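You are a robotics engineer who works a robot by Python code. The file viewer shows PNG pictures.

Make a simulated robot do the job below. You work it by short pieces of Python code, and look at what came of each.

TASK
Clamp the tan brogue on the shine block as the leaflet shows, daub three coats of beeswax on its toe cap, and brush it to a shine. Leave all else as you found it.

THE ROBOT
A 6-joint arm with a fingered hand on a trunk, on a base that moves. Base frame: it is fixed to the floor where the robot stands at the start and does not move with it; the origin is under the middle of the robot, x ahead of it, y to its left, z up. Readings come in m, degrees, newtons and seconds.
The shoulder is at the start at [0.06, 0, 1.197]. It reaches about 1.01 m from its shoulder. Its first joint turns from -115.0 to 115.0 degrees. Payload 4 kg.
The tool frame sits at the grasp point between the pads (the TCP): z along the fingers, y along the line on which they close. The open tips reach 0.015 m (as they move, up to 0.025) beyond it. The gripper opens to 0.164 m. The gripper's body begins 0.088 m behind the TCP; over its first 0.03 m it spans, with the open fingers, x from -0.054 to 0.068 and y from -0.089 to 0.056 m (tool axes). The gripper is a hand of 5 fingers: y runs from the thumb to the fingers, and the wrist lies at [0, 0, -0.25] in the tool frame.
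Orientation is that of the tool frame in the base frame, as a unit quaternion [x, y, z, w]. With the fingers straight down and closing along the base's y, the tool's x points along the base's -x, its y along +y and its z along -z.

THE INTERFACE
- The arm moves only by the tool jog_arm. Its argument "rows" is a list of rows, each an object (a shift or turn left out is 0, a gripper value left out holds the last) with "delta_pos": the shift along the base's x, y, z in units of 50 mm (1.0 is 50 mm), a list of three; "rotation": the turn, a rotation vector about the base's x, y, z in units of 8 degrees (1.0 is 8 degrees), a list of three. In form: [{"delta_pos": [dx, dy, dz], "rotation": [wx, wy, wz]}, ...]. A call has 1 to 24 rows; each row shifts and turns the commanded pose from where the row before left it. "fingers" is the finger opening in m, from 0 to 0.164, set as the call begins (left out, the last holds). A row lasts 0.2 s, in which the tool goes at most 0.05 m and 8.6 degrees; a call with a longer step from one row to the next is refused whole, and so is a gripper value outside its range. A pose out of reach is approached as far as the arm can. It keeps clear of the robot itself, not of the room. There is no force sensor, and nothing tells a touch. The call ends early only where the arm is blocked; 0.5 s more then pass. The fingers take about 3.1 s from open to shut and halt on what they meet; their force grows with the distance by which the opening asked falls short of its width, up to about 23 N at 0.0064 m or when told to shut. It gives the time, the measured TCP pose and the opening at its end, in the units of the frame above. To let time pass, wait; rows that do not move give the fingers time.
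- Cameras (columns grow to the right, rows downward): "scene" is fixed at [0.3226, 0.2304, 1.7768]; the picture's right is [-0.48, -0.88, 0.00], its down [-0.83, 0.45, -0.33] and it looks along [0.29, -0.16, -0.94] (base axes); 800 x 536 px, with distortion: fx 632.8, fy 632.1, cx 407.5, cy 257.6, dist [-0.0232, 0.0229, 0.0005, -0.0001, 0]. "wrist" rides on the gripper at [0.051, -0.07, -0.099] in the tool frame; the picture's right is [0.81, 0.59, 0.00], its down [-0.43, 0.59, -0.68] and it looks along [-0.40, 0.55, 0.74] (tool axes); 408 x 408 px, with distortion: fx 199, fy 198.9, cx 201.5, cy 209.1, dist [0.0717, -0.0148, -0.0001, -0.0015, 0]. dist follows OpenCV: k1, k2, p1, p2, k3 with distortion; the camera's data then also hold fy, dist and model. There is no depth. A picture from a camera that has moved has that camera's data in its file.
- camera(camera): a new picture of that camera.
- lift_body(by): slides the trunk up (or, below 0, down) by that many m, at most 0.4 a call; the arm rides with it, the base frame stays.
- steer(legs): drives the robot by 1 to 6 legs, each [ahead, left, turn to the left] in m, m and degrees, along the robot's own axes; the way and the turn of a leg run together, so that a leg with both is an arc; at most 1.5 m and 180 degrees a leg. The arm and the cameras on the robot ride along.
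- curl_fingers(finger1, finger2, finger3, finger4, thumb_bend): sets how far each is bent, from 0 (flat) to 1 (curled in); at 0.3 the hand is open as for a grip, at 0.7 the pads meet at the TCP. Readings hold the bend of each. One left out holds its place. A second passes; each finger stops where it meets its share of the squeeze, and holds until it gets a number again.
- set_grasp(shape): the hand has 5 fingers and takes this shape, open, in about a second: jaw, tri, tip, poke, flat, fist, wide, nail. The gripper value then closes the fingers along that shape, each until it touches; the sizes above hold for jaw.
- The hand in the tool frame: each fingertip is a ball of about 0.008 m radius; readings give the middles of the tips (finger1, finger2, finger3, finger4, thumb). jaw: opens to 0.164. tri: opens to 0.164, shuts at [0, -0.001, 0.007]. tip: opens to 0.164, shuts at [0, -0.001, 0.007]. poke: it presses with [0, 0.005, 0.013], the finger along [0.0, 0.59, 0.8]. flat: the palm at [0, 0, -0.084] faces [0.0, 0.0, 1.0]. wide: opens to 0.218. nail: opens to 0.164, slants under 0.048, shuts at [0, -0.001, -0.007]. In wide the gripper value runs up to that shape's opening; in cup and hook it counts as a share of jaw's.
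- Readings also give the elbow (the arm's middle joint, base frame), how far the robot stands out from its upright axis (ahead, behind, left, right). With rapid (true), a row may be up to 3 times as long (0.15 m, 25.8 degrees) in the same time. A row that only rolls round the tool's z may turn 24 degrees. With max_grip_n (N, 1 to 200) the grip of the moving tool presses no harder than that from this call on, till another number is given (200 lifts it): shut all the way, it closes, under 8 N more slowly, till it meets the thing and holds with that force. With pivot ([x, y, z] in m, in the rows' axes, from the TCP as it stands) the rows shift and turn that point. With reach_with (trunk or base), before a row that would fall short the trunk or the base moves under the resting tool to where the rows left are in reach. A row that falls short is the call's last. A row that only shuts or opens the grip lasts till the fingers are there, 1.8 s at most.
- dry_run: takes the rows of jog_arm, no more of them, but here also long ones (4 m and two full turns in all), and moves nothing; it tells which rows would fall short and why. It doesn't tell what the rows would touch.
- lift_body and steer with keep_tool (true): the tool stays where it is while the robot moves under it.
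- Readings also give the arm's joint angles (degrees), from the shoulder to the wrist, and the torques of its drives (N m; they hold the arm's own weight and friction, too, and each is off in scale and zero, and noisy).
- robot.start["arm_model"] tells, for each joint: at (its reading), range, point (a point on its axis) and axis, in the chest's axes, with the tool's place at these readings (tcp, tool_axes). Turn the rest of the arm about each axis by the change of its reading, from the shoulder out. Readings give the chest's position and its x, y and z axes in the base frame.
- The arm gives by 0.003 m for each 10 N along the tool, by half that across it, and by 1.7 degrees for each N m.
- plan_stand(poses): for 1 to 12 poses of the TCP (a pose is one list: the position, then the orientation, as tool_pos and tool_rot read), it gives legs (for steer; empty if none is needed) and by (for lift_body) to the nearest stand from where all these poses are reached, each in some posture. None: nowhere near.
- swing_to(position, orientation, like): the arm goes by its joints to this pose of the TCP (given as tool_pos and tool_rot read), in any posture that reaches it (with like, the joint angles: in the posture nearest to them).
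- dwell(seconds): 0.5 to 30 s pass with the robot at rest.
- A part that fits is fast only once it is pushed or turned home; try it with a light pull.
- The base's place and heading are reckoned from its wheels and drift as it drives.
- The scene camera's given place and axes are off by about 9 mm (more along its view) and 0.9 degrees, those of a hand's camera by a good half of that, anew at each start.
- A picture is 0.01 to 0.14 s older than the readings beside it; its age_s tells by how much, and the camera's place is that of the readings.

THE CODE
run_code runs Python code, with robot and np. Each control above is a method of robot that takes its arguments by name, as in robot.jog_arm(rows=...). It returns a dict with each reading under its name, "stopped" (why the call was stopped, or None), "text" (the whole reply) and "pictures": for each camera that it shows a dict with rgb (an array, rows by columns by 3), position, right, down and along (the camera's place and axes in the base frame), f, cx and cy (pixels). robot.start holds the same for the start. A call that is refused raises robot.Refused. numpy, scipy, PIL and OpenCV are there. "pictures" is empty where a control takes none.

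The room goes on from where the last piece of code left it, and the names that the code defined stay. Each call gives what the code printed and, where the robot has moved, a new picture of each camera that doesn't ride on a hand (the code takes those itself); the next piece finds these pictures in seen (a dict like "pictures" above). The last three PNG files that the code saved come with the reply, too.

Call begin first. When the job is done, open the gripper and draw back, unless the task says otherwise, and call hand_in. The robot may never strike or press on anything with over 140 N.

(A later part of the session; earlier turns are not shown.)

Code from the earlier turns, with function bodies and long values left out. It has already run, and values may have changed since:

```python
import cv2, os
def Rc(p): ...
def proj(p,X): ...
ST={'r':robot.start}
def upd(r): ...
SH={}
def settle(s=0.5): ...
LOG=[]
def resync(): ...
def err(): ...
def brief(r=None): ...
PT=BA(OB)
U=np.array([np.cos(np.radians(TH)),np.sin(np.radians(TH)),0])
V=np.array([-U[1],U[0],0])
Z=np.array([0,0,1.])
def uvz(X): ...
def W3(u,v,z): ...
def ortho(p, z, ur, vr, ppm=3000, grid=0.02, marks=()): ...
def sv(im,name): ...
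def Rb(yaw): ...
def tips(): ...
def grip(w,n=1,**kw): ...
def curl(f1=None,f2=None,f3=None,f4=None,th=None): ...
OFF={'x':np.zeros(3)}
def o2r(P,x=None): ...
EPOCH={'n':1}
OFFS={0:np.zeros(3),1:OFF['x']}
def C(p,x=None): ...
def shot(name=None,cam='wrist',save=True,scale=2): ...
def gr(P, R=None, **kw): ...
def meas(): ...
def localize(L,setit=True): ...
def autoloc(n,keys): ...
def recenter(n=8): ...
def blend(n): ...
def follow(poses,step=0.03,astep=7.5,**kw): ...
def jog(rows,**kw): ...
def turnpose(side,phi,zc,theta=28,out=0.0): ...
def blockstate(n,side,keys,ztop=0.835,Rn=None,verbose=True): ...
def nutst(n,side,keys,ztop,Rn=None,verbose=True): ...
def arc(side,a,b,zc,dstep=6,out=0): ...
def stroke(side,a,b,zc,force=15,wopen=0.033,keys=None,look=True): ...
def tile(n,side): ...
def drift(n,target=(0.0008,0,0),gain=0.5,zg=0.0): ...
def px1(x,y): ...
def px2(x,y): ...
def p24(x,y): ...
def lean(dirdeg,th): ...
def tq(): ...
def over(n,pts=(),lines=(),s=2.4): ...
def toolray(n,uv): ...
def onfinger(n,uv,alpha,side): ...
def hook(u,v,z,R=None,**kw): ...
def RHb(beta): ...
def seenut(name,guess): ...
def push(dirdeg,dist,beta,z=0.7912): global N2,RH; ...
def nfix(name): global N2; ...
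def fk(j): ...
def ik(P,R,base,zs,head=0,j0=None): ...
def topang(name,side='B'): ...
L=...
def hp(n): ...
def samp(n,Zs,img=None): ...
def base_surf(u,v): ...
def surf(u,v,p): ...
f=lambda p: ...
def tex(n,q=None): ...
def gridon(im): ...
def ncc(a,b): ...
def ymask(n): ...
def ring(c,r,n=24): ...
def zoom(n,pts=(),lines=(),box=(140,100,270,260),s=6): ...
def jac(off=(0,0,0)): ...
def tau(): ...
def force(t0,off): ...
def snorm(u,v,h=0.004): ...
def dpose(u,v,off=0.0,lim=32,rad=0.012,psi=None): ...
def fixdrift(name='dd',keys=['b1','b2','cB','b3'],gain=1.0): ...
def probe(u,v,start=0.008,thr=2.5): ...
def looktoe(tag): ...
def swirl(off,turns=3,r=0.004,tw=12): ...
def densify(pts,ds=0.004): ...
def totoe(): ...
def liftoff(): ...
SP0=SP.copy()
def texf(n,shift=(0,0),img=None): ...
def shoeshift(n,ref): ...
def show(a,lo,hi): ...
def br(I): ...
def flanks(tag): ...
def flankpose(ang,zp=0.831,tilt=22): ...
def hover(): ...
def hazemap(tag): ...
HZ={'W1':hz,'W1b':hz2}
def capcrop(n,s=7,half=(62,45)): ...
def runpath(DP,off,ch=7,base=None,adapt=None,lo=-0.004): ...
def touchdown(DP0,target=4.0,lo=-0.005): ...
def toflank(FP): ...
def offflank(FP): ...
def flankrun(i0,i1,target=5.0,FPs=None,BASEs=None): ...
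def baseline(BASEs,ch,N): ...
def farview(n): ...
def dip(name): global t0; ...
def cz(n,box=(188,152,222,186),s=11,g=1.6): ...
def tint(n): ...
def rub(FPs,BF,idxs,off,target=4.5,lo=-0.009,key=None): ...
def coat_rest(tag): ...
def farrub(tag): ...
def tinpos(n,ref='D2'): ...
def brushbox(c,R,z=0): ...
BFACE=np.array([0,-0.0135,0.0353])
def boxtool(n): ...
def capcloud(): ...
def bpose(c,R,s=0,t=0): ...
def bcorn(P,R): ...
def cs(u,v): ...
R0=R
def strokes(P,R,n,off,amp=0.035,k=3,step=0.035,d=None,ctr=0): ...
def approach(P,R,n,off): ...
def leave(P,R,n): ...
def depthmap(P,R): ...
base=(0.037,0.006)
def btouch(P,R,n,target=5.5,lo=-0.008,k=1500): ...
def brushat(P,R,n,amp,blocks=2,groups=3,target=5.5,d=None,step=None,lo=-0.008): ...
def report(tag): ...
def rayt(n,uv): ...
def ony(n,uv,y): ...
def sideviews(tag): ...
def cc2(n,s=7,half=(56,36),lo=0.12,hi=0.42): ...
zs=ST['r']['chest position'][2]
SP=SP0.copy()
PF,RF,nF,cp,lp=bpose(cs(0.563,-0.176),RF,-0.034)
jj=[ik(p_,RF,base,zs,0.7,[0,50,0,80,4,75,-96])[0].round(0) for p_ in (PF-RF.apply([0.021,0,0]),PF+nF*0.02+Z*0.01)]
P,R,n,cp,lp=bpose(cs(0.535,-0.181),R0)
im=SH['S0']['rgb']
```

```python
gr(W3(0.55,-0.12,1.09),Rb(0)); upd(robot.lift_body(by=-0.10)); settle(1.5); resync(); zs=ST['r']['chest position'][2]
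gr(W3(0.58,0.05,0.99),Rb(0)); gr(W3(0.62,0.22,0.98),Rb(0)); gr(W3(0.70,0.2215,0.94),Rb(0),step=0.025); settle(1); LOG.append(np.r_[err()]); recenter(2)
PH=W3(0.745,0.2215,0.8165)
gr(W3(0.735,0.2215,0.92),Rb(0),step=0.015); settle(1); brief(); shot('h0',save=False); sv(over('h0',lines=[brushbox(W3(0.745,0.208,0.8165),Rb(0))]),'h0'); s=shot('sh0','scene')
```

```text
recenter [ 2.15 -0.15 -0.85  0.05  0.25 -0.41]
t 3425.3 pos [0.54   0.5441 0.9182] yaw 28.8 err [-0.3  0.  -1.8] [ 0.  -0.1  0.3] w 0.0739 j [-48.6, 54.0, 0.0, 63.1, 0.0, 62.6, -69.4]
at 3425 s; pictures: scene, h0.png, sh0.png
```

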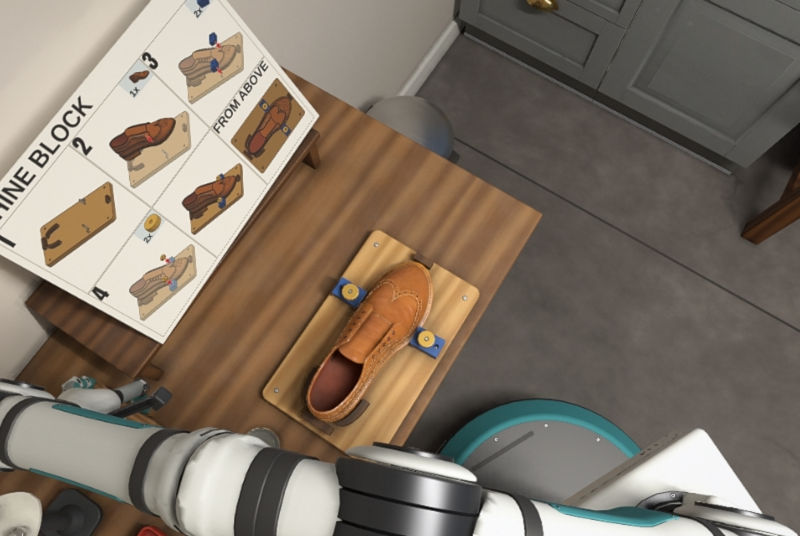

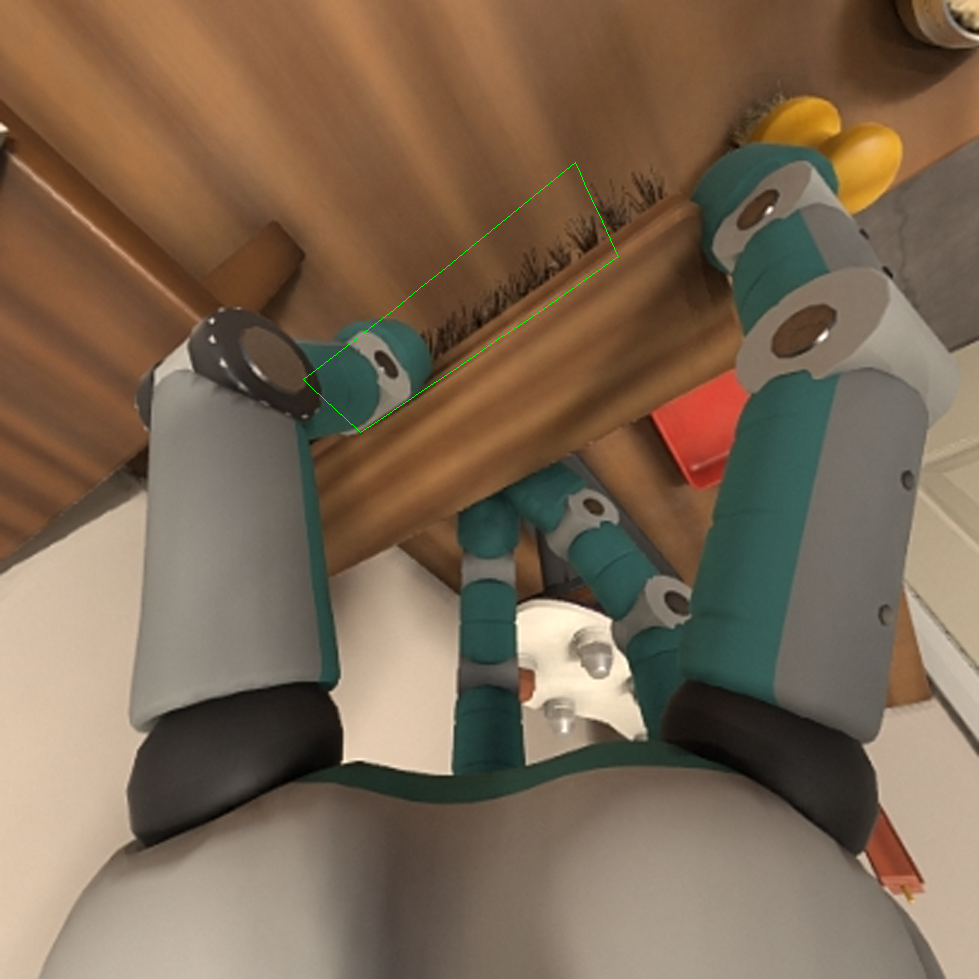

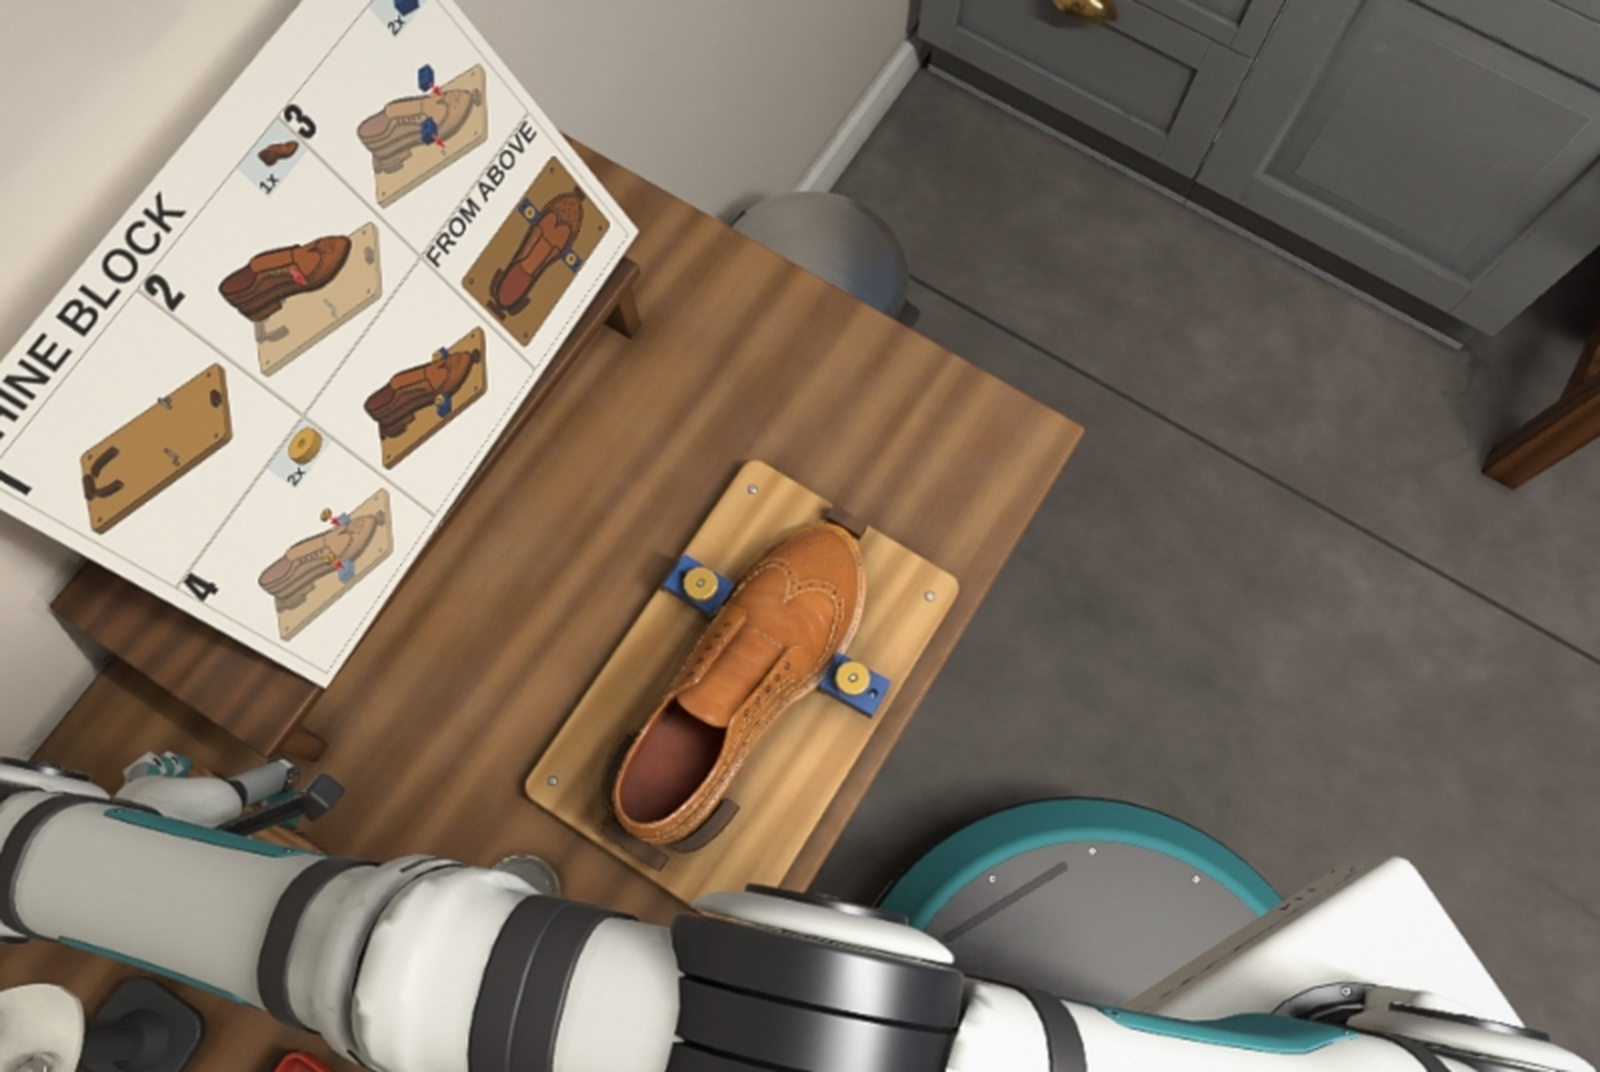

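```python
PH=W3(0.742,0.2215,0.817); t0=tau()
for z in (0.88,0.85,0.83):
    gr(W3(0.742,0.2215,z),Rb(0),step=0.012); print(z,force(t0,BFACE).round(1),err()[0].round(1)); t0=tau()
settle(1); t0=tau(); off=0.008
while off>-0.005:
    off-=0.0015; gr(PH+Z*off,Rb(0),step=0.004); F=force(t0,BFACE); print(round(off*1000,1),F.round(1),end=' | ')
    if F[2]>1.8: break
shot('h1',save=False); sv(over('h1'),'h1'); print(uvz(meas()[0]))
```

```text
0.88 [-0.2 -0.1 -0.3] [-2.2  0.6 -1.4]
0.85 [ 0.1 -0.  -0.3] [-1.  -2.   0.3]
0.83 [0.  0.2 0.2] [-1.8 -0.4 -0.4]
6.5 [-0.1 -0.1 -0.2] | 5.0 [-0.1 -0.1 -0. ] | 3.5 [-0.1  0.1  0.2] | 2.0 [0.  0.  0.3] | 0.5 [-0.1  0.  -0.3] | -1.0 [-0.2 -0.1  0.7] | -2.5 [0.4 0.1 2.8] | [0.7406 0.2215 0.8162]
at 3439 s; pictures: scene, h1.png
```

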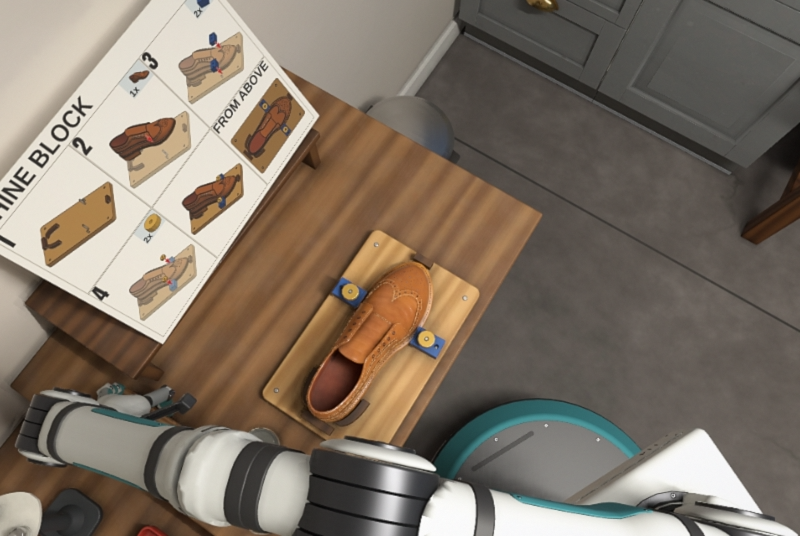

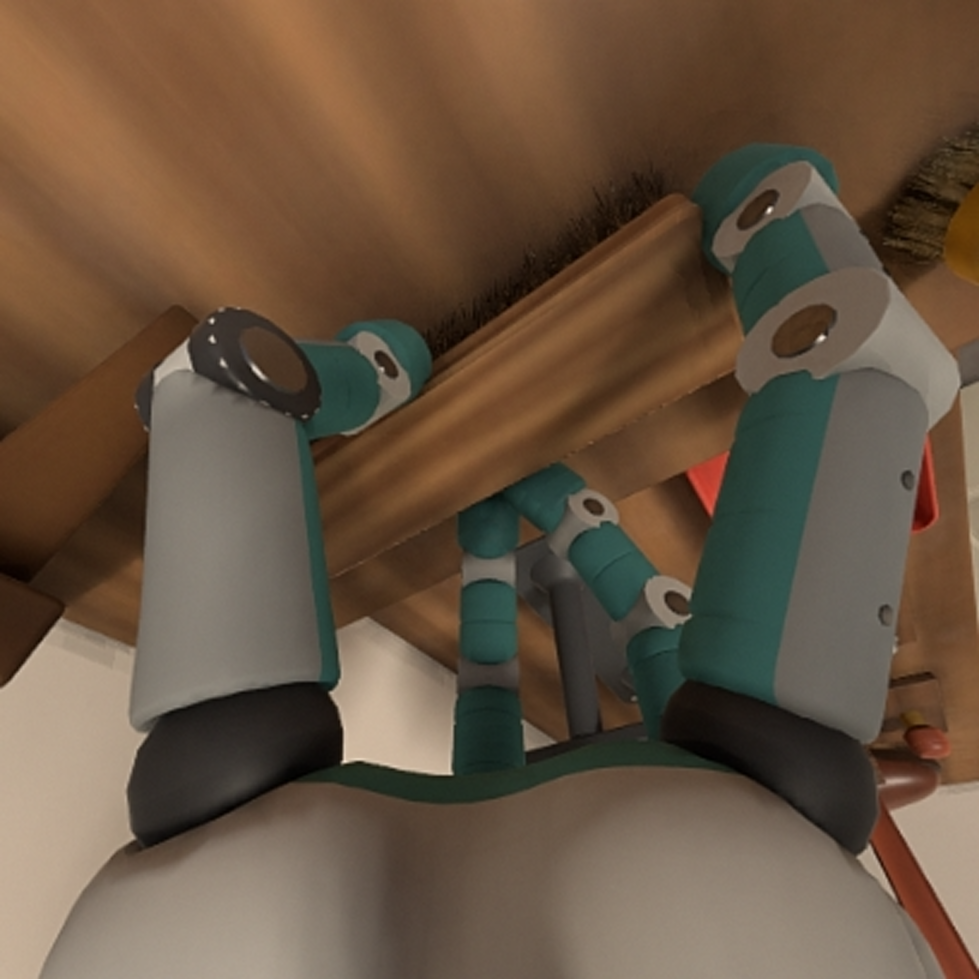

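```python
gr(W3(0.742,0.2215,0.8195),Rb(0),step=0.004); t0=tau()
for u_ in (0.748,0.754,0.759):
    gr(W3(u_,0.2195,0.8195),Rb(0),step=0.004); F=force(t0,(0,0,0)); print(u_,F.round(1))
    if np.linalg.norm(F[:2])>2.5: break
gr(W3(u_,0.2195,0.8152),Rb(0),step=0.003); print(force(t0,BFACE).round(1))
curl(f1=0.28,f2=0.61,f3=0.61,f4=0.28,th=0.49); print(tips(),force(t0,BFACE).round(1))
gr(W3(u_,0.2205,0.85),Rb(0),step=0.008); gr(W3(0.745,0.225,0.94),Rb(0),step=0.015); settle(0.5); shot('h2',save=False); sv(over('h2',lines=[brushbox(W3(0.759,0.206,0.8165),Rb(0))]),'h2')
```

```text
0.748 [ 0.3  0.2 -0.7]
0.754 [ 0.4 -0.1 -1.2]
0.759 [ 0.4  0.1 -1.2]
[ 0.2  0.  -1. ]
[[ 0.0827 -0.0251  0.0073]
 [ 0.0111  0.0171  0.0047]
 [-0.0115  0.017   0.0059]
 [-0.0779 -0.0252  0.0088]
 [ 0.0003 -0.0524  0.0059]] [ 0.3 -0.   0.6]
at 3450 s; pictures: scene, h2.png
```

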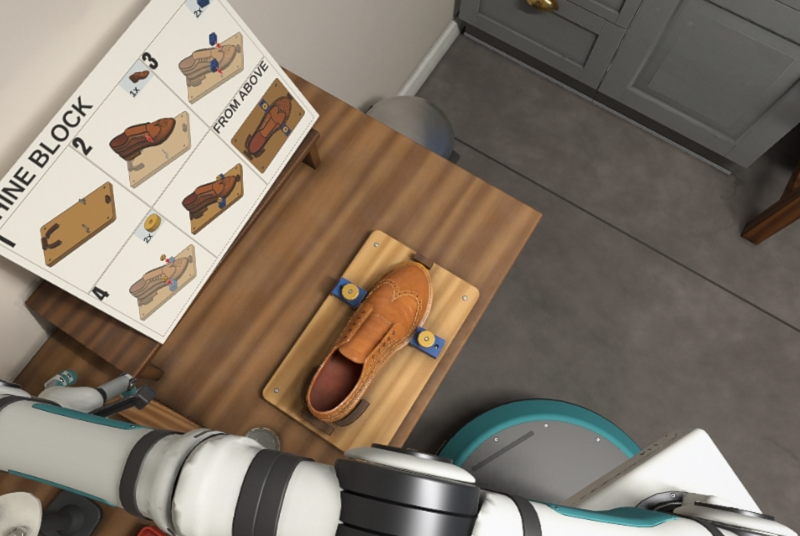

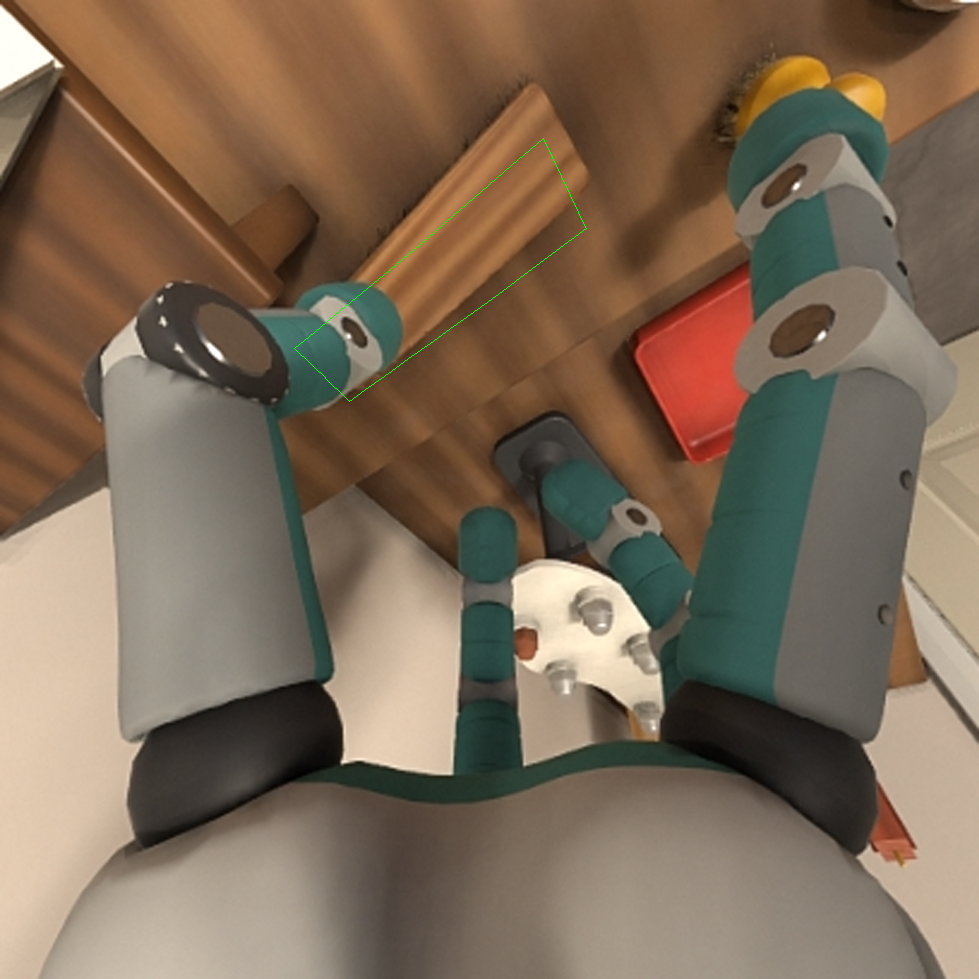

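```python
print(tips()); gr(W3(0.70,0.23,0.97),Rb(0),step=0.02); curl(f1=.3,f2=.3,f3=.3,f4=.3,th=.3); gr(W3(0.72,0.25,0.99),Rb(-30),step=0.02); settle(1); shot('h3',save=False); sv(over('h3'),'h3')
sv(ortho(C('h3')|{'rgb':SH['h3']['rgb']},0.8165,(0.58,0.92),(0.10,0.30),ppm=2500),'o3')
```

```text
[[ 0.0874 -0.0284  0.0052]
 [ 0.0154  0.0215  0.0065]
 [-0.0152  0.0207  0.007 ]
 [-0.088  -0.0288  0.0054]
 [ 0.0007 -0.0512  0.0057]]
at 3456 s; pictures: scene, h3.png, o3.png
```

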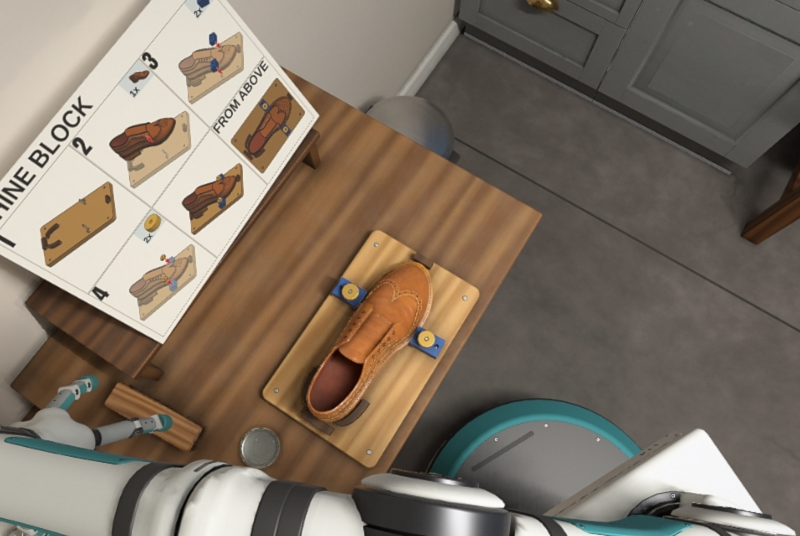

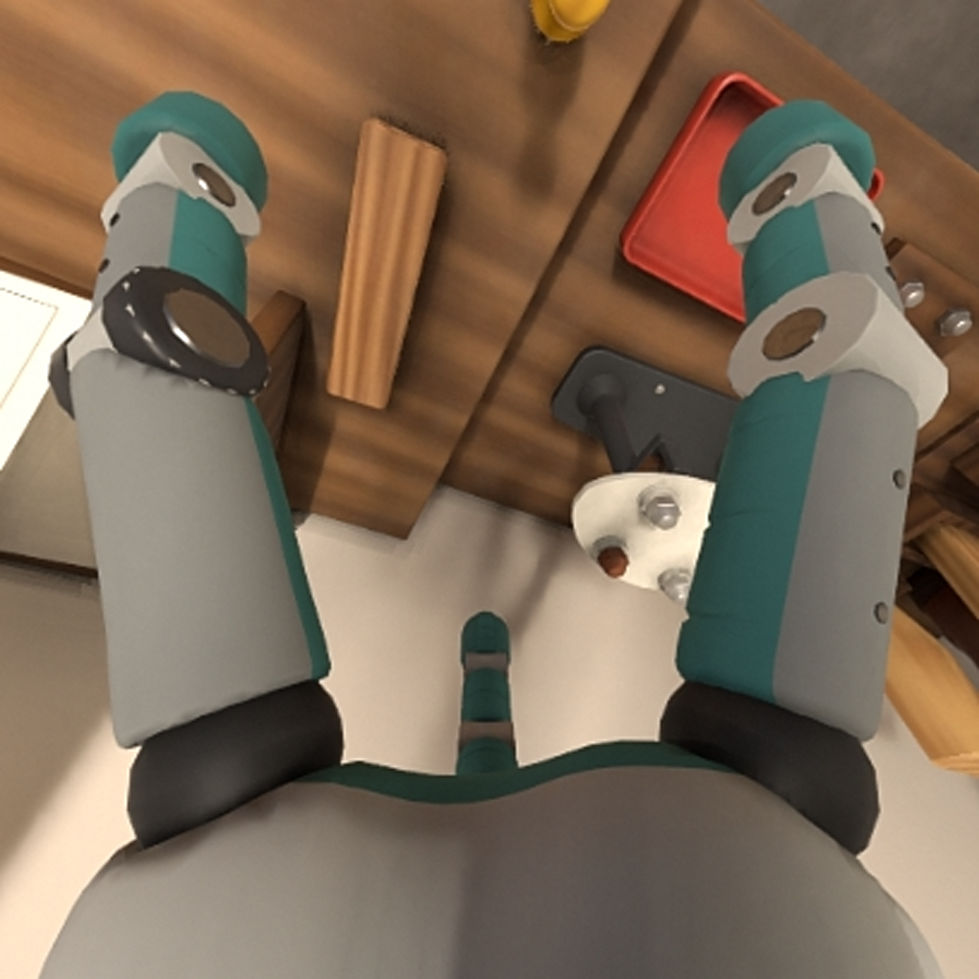

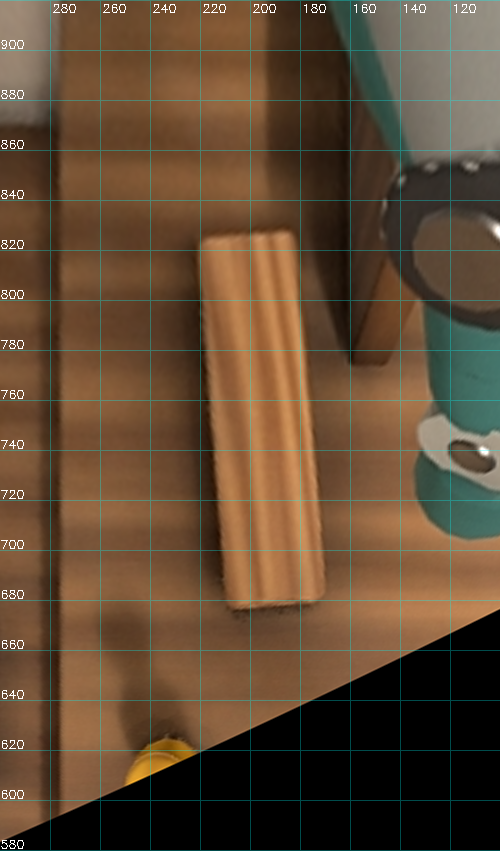

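```python
gr(W3(0.66,0.19,0.96),Rb(-30),step=0.025); grip(0.012,n=16,max_grip_n=8); print(tips())
RP=Rb(-95); gr(W3(0.649,0.193,0.93),RP,step=0.02); settle(1); LOG.append(np.r_[err()]); recenter(2)
gr(W3(0.649,0.193,0.88),RP,step=0.012); t0=tau()
for z in (0.86,0.84,0.825,0.812):
    gr(W3(0.649,0.193,z),RP,step=0.008); F=force(t0,(0,0,0)); print(z,F.round(1),uvz(meas()[0]))
    if np.linalg.norm(F)>2.5: break
shot('h4',save=False); sv(over('h4'),'h4')
```

```text
[[ 0.0122 -0.004   0.0066]
 [ 0.0081  0.0108  0.0058]
 [-0.0073  0.0108  0.0056]
 [-0.013  -0.0053  0.0054]
 [ 0.0001 -0.0131  0.0074]]
recenter [-2.77  1.05  0.3   0.16  0.03  0.13]
0.86 [0.1 0.1 0. ] [0.6498 0.1899 0.8618]
0.84 [ 0.1 -0.   0.4] [0.6498 0.1904 0.8412]
0.825 [ 0.2 -0.  -0.2] [0.6498 0.1906 0.8237]
0.812 [0.  0.4 0.1] [0.6504 0.1911 0.813 ]
at 3473 s; pictures: scene, h4.png
```

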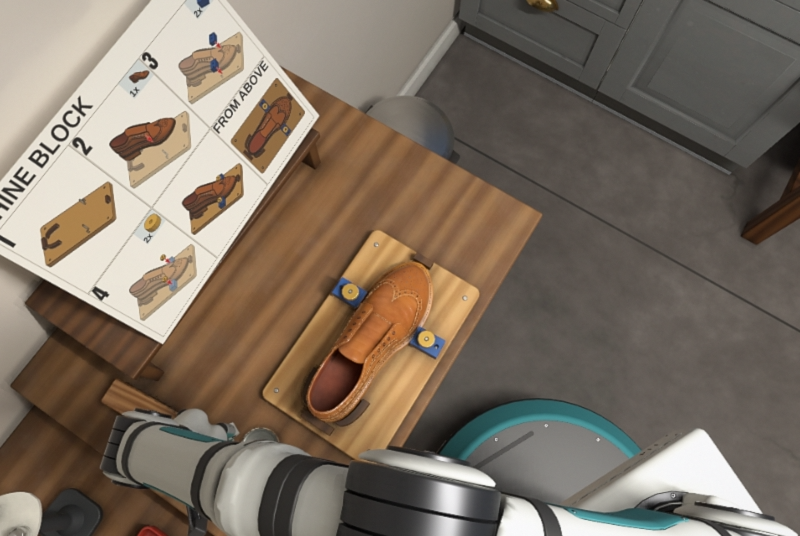

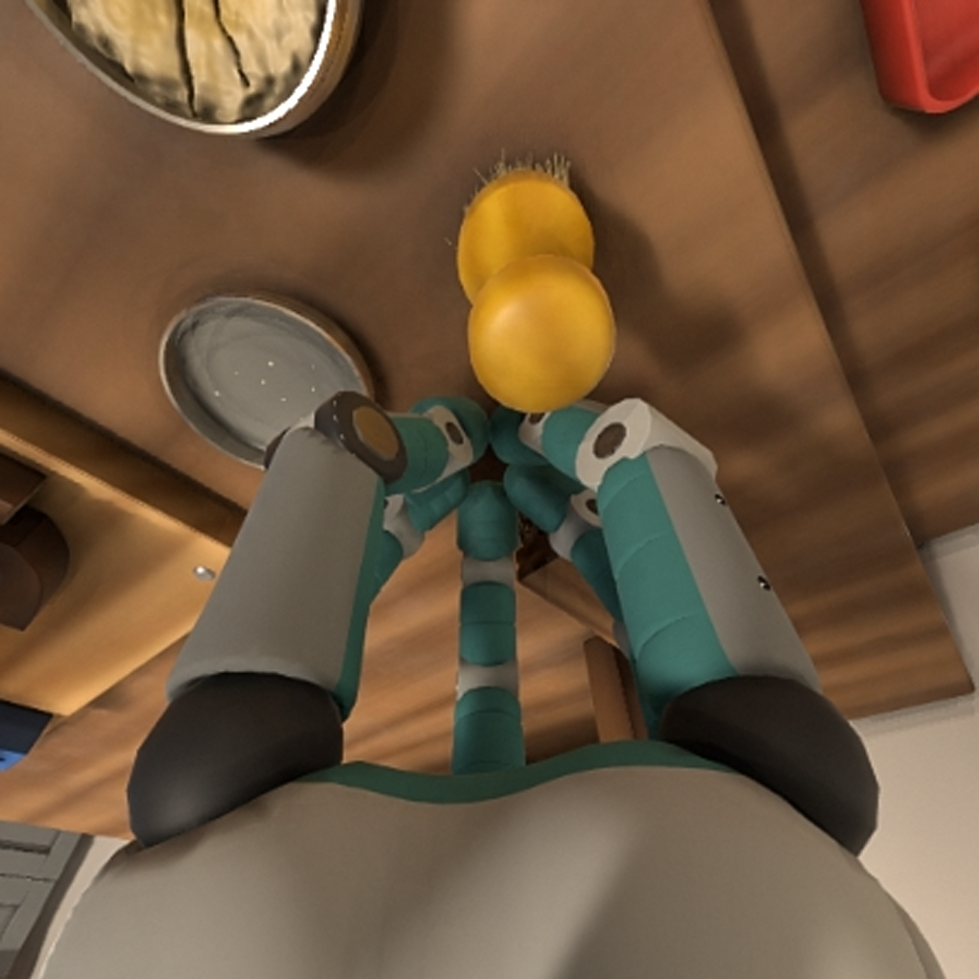

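```python
for k,u_ in enumerate(np.linspace(0.66,0.715,6)):
    t0=tau() if k==0 else t0
    gr(W3(u_,0.194+0.001*k,0.812),Rb(-93),step=0.004); F=force(t0,(0,0,0)); print(round(u_,3),F.round(1))
    if np.linalg.norm(F[:2])>4: break
gr(W3(u_-0.015,0.198,0.814),Rb(-93),step=0.006); gr(W3(0.695,0.198,0.90),Rb(-93),step=0.015); gr(W3(0.60,0.10,1.02),Rb(-60),step=0.03); gr(W3(0.50,-0.10,1.05),Rb(-60)); settle(0.5)
shot('sh1','scene',save=False); a=SH['S0']['rgb'][300:536,0:330]; b=SH['sh1']['rgb'][300:536,0:330]
sv(cv2.resize(np.hstack([a,b]),None,fx=2.4,fy=2.4,interpolation=cv2.INTER_CUBIC),'home')
```

```text
0.66 [ 0.3 -0.4 -0.6]
0.671 [ 0.1 -0.4 -0.9]
0.682 [-0.2 -0.2 -0.7]
0.693 [-0.3 -0.2 -1.4]
0.704 [-0.3 -0.1 -1.9]
0.715 [-0.1 -0.3 -2.6]
at 3490 s; pictures: scene, home.png
```

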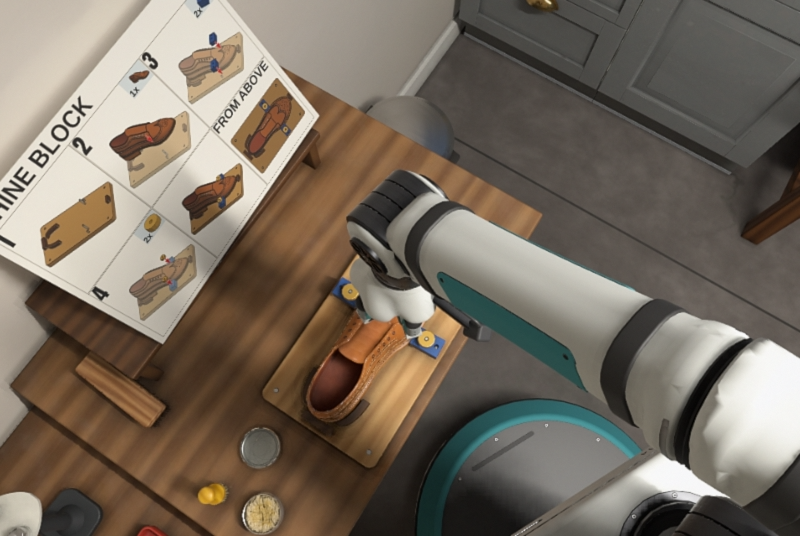

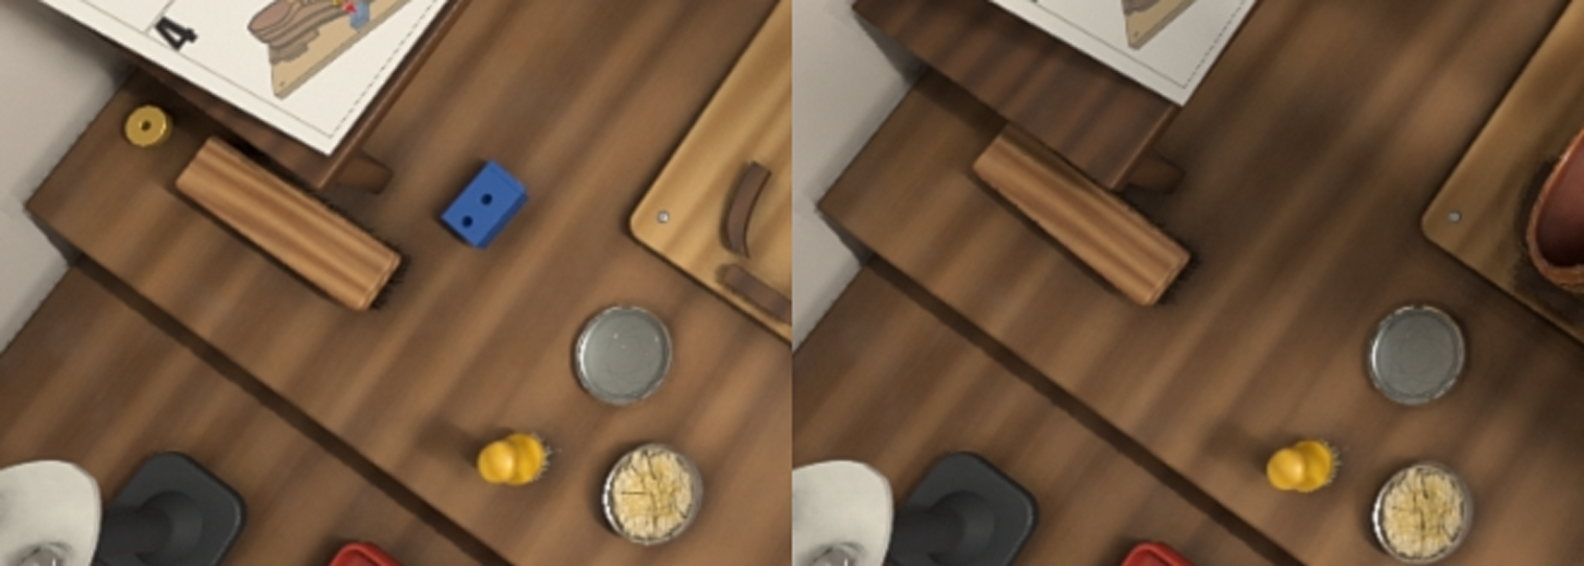

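```python
r=upd(robot.steer(legs=[[0.1377,-0.080,0]])); print(r['stopped'],r['robot x, y, heading'])
EPOCH['n']+=1; OFF['x']=OFF['x'].copy(); OFFS[EPOCH['n']]=OFF['x']; settle(1.5); resync()
curl(f1=.3,f2=.3,f3=.3,f4=.3,th=.3)
gr(W3(0.57,-0.16,0.99),Rb(0)); settle(1); shot('L0',save=False); L=autoloc('L0',['b1','b2','cB']); localize(L); sv(over('L0',pts=[PT[k] for k in ['b1','b2','cB']]),'L0'); brief()
base=uvz(o2r(np.r_[ST['r']['robot x, y, heading'][:2],0]))[:2]; print(base)
```

```text
None [0.1707, -0.0576, 0.7]
Traceback (most recent call last):
  File "code241", line 4, in <module>
    gr(W3(0.57,-0.16,0.99),Rb(0)); settle(1); shot('L0',save=False); L=autoloc('L0',['b1','b2','cB']); localize(L); sv(over('L0',pts=[PT[k] for k in ['b1','b2','cB']]),'L0'); brief()
                                                                       ~~~~~~~^^^^^^^^^^^^^^^^^^^^^^^
  File "code41", line 2, in autoloc
    def autoloc(n,keys): return [locobs(n,k,proj(C(n),PT[k])[0]) for k in keys]
                                 ~~~~~~^^^^^^^^^^^^^^^^^^^^^^^^^
  File "code37", line 8, in locobs
    return (n,k,refine(p['rgb'],uv,kind,max(3,pxmm*(7.5 if kind=='grey' else 5.5))))
                ~~~~~~^^^^^^^^^^^^^^^^^^^^^^^^^^^^^^^^^^^^^^^^^^^^^^^^^^^^^^^^^^^^^
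  File "code9", line 20, in refine
    bg=np.median(f[ring]); pk=np.percentile(f[m],97)
                              ~~~~~~~~~~~~~^^^^^^^^^
IndexError: index -1 is out of bounds for axis 0 with size 0
at 3498 s; pictures: scene
```

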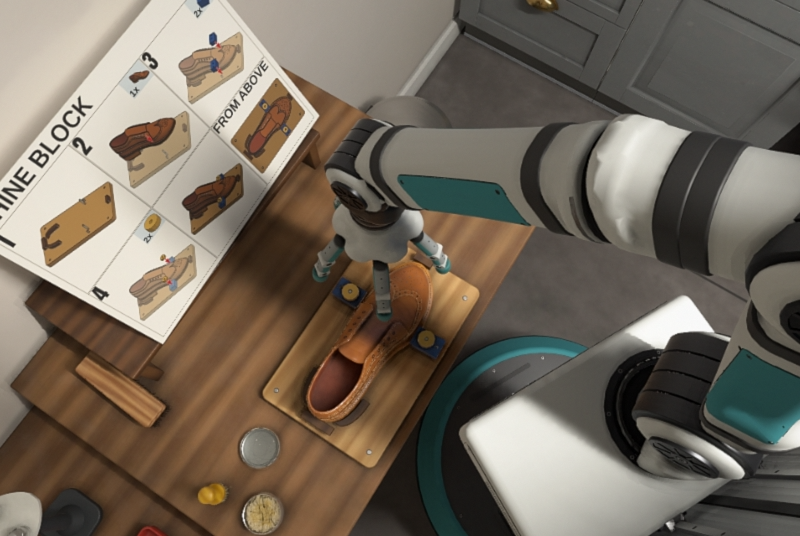

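```python
gr(W3(0.54,-0.19,1.0),Rb(0)); settle(1); shot('L0',save=False); sv(over('L0',pts=[PT[k] for k in ['b1','b2','cA','b3','b4']]),'L0'); print([(k,proj(C('L0'),PT[k])[0].round(0)) for k in ['b1','b2','cA','cB','b3','b4']])
```

```text
[('b1', array([147., 130.])), ('b2', array([250.,  43.])), ('cA', array([185., 182.])), ('cB', array([285., 119.])), ('b3', array([313., 196.])), ('b4', array([236., 229.]))]
at 3501 s; pictures: scene, L0.png
```

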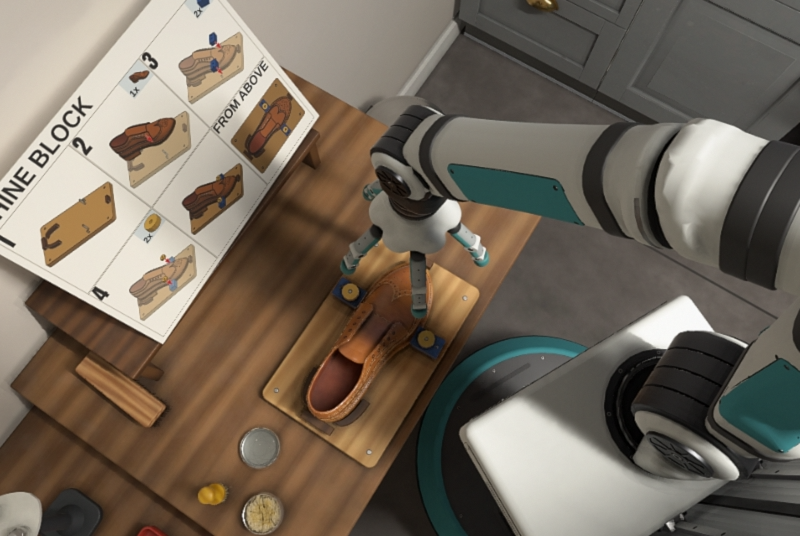

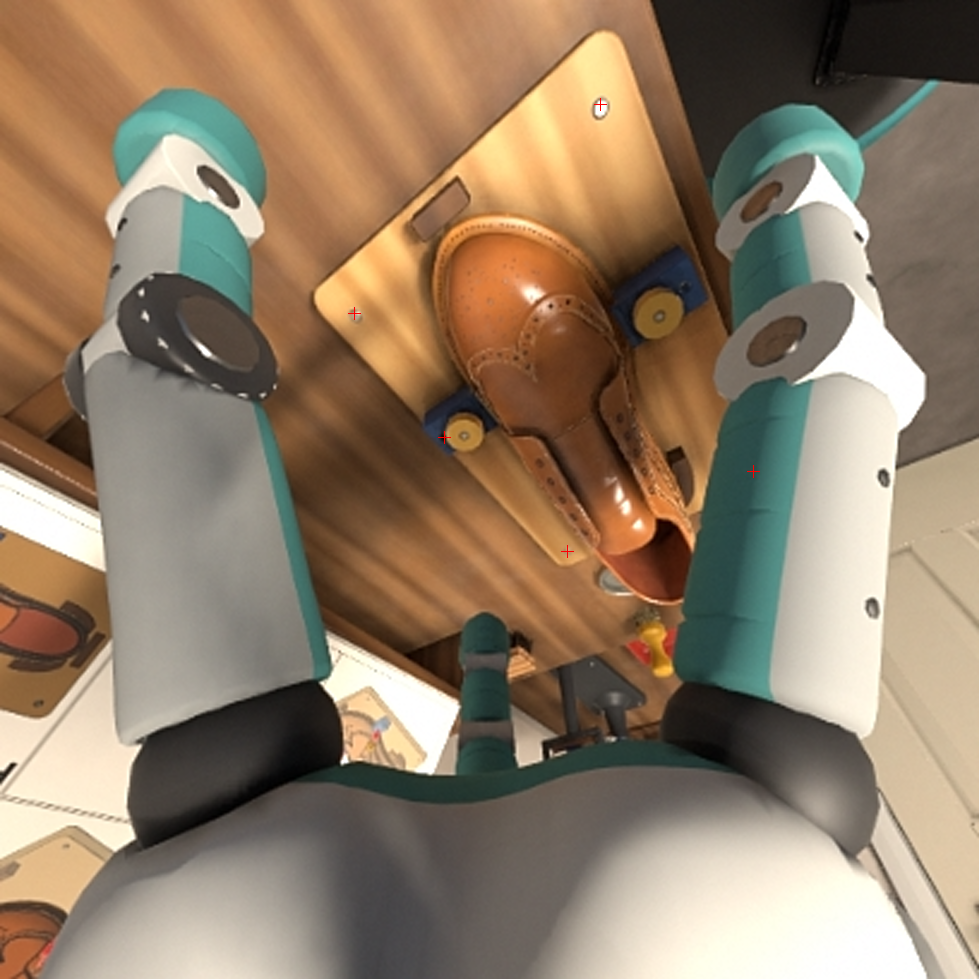

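```python
localize(autoloc('L0',['b1','b2'])); base=uvz(o2r(np.r_[ST['r']['robot x, y, heading'][:2],0]))[:2]; print(base)
gr(W3(0.58,-0.40,0.99),Rb(0)); gr(W3(0.68,-0.43,0.97),Rb(-5),step=0.025); settle(1); recenter(2); shot('L1',save=False); sv(over('L1'),'L1'); brief()
gr(W3(0.72,-0.46,0.96),lean(-100,20)*Rb(15),step=0.02); settle(1); shot('L2',save=False); sv(over('L2'),'L2'); brief()
```

```text
off [ 0.2701 -0.5411] -0.1278175455160046 sd [0.9875 0.9055] 0.21031635781802982 res [0.2, 0.1]
[ 0.1225 -0.1318]
recenter [-1.63  1.37 -0.2  -0.14  0.09 -0.01]
t 3505.9 pos [ 0.8023 -0.0538  0.9699] yaw 23.5 err [ 0.9 -2.2  0.1] [-0.1 -0.  -0. ] w 0.0909 j [0.3, 32.1, 0.0, 93.4, -0.2, 54.4, -112.9] 
t 3508.6 pos [ 0.8534 -0.0625  0.9578] yaw 45.1 err [ 0.9 -2.4 -2.2] [ 0.  -0.2  0. ] w 0.0909 j [8.4, 46.8, 0.0, 72.5, 19.2, 70.5, -149.3]
at 3509 s; pictures: scene, L1.png, L2.png
```

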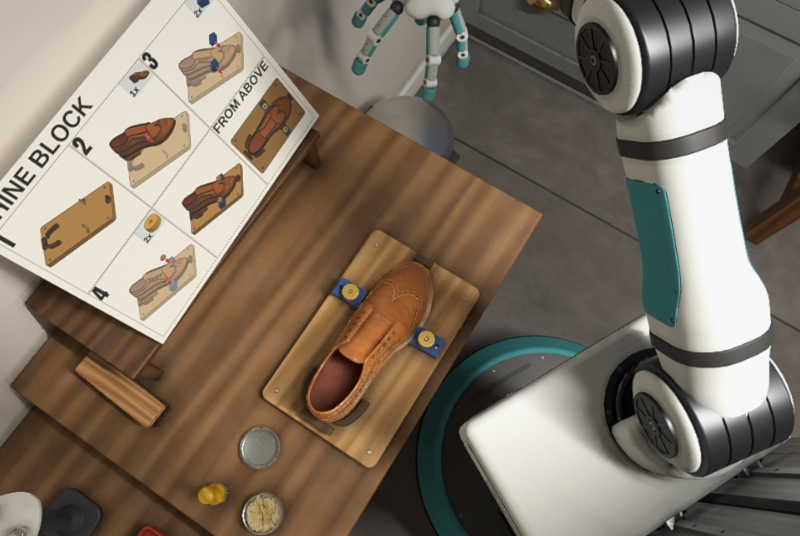

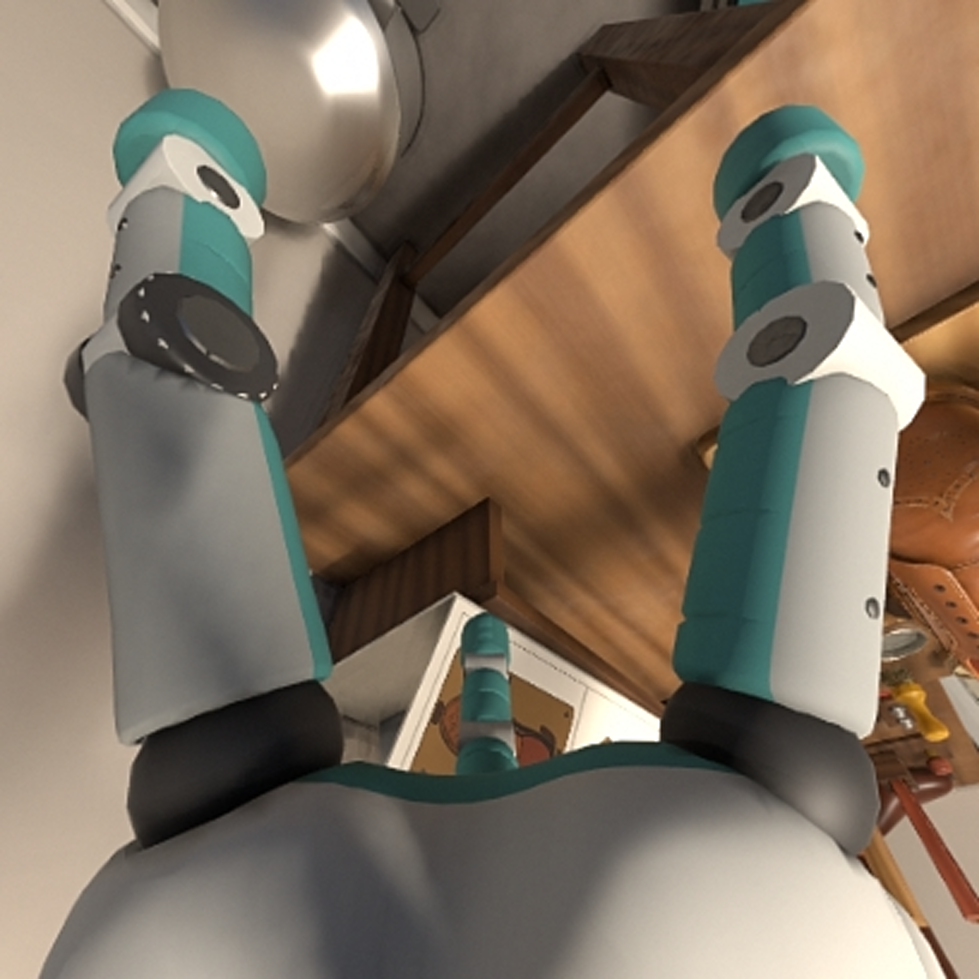

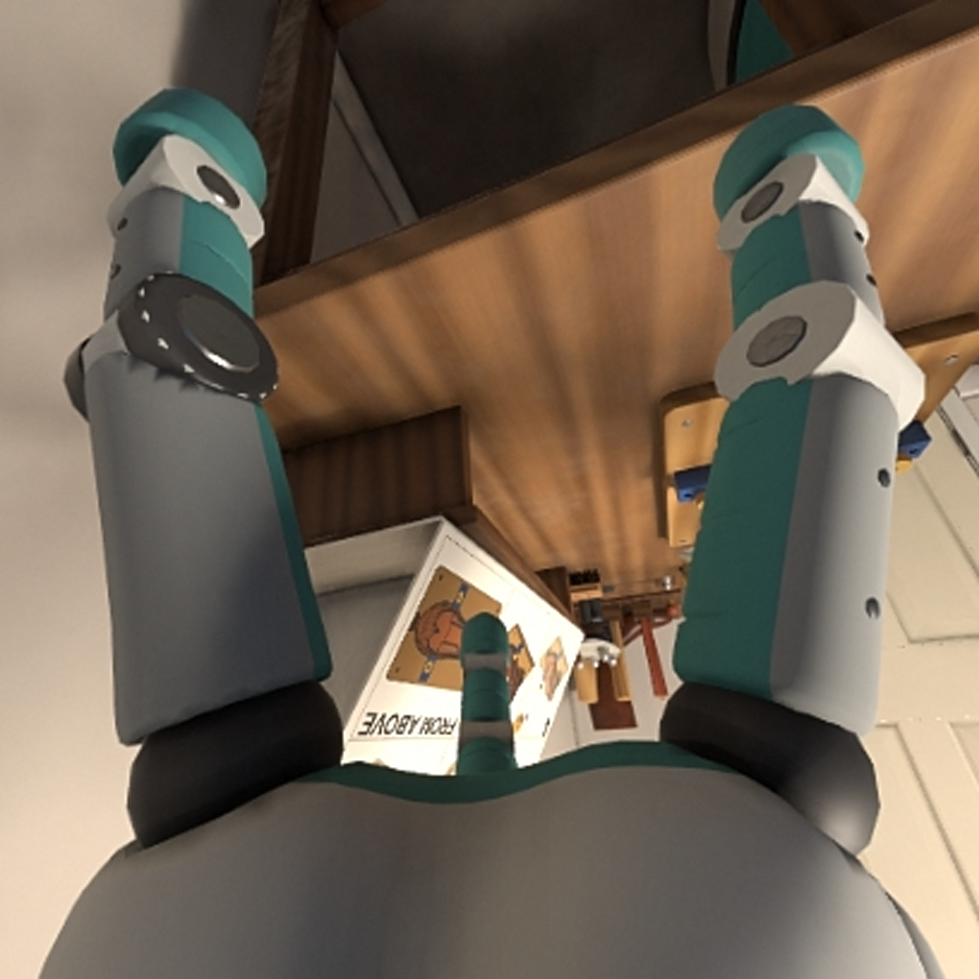

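```python
def rayw(n,uv,s=2.4):
    q=C(n); o=np.array(q['position']); uv=(np.array(uv,float)+.5)/s-.5
    xy=cv2.undistortPoints(np.array([[uv]]),np.array([[q['f'],0,q['cx']],[0,q['fy'],q['cy']],[0,0,1]]),np.array(q['dist']))[0,0]
    d=Rc(q)@np.r_[xy,1]; return o,d/np.linalg.norm(d)
def tri2(rs):
    A=sum(np.eye(3)-np.outer(d,d) for o,d in rs); b=sum((np.eye(3)-np.outer(d,d))@o for o,d in rs); X=np.linalg.solve(A,b); return X,[round(float(np.linalg.norm(np.cross(X-o,d))*1000),1) for o,d in rs]
X,res=tri2([rayw('L1',(457,593)),rayw('L2',(442,517)),rayw('sh1',(319.5,117),1)]); print(uvz(X),res); XB=uvz(X)
for n_,uv in [('L2',(346,745)),('L2',(395,625)),('L1',(385,765)),('L2',(305,548))]:
    o,d=rayw(n_,uv); o,d=uvz(o),np.array([d@U,d@V,d[2]]); print(n_,uv,o+d*(XB[1]-o[1])/d[1])
X,res=tri2([rayw('L1',(493,590)),rayw('L2',(470,520))]); print('riser corner',uvz(X),res)
a=SH['S0']['rgb'][0:380,0:340]; b=SH['sh1']['rgb'][0:380,0:340]
sv(cv2.resize(np.hstack([a,b]),None,fx=2.2,fy=2.2,interpolation=cv2.INTER_CUBIC),'leaf')
curl(f3=0.0); settle(1); print(tips()); shot('L3',save=False); sv(over('L3'),'L3')
```

```text
[ 0.7957 -0.321   0.8909] [0.7, 0.2, 0.8]
L2 (346, 745) [ 0.8565 -0.321   1.0184]
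L2 (395, 625) [ 0.8284 -0.321   0.9566]
L1 (385, 765) [ 0.8434 -0.321   0.9801]
L2 (305, 548) [ 0.9017 -0.321   0.8918]
riser corner [ 0.7822 -0.3029  0.8871] [1.3, 1.3]
[[ 0.085  -0.0282  0.007 ]
 [ 0.0532  0.0719  0.0073]
 [-0.0661  0.0909 -0.0061]
 [-0.0859 -0.028   0.0073]
 [ 0.     -0.0911  0.0071]]
at 3511 s; pictures: scene, leaf.png, L3.png
```

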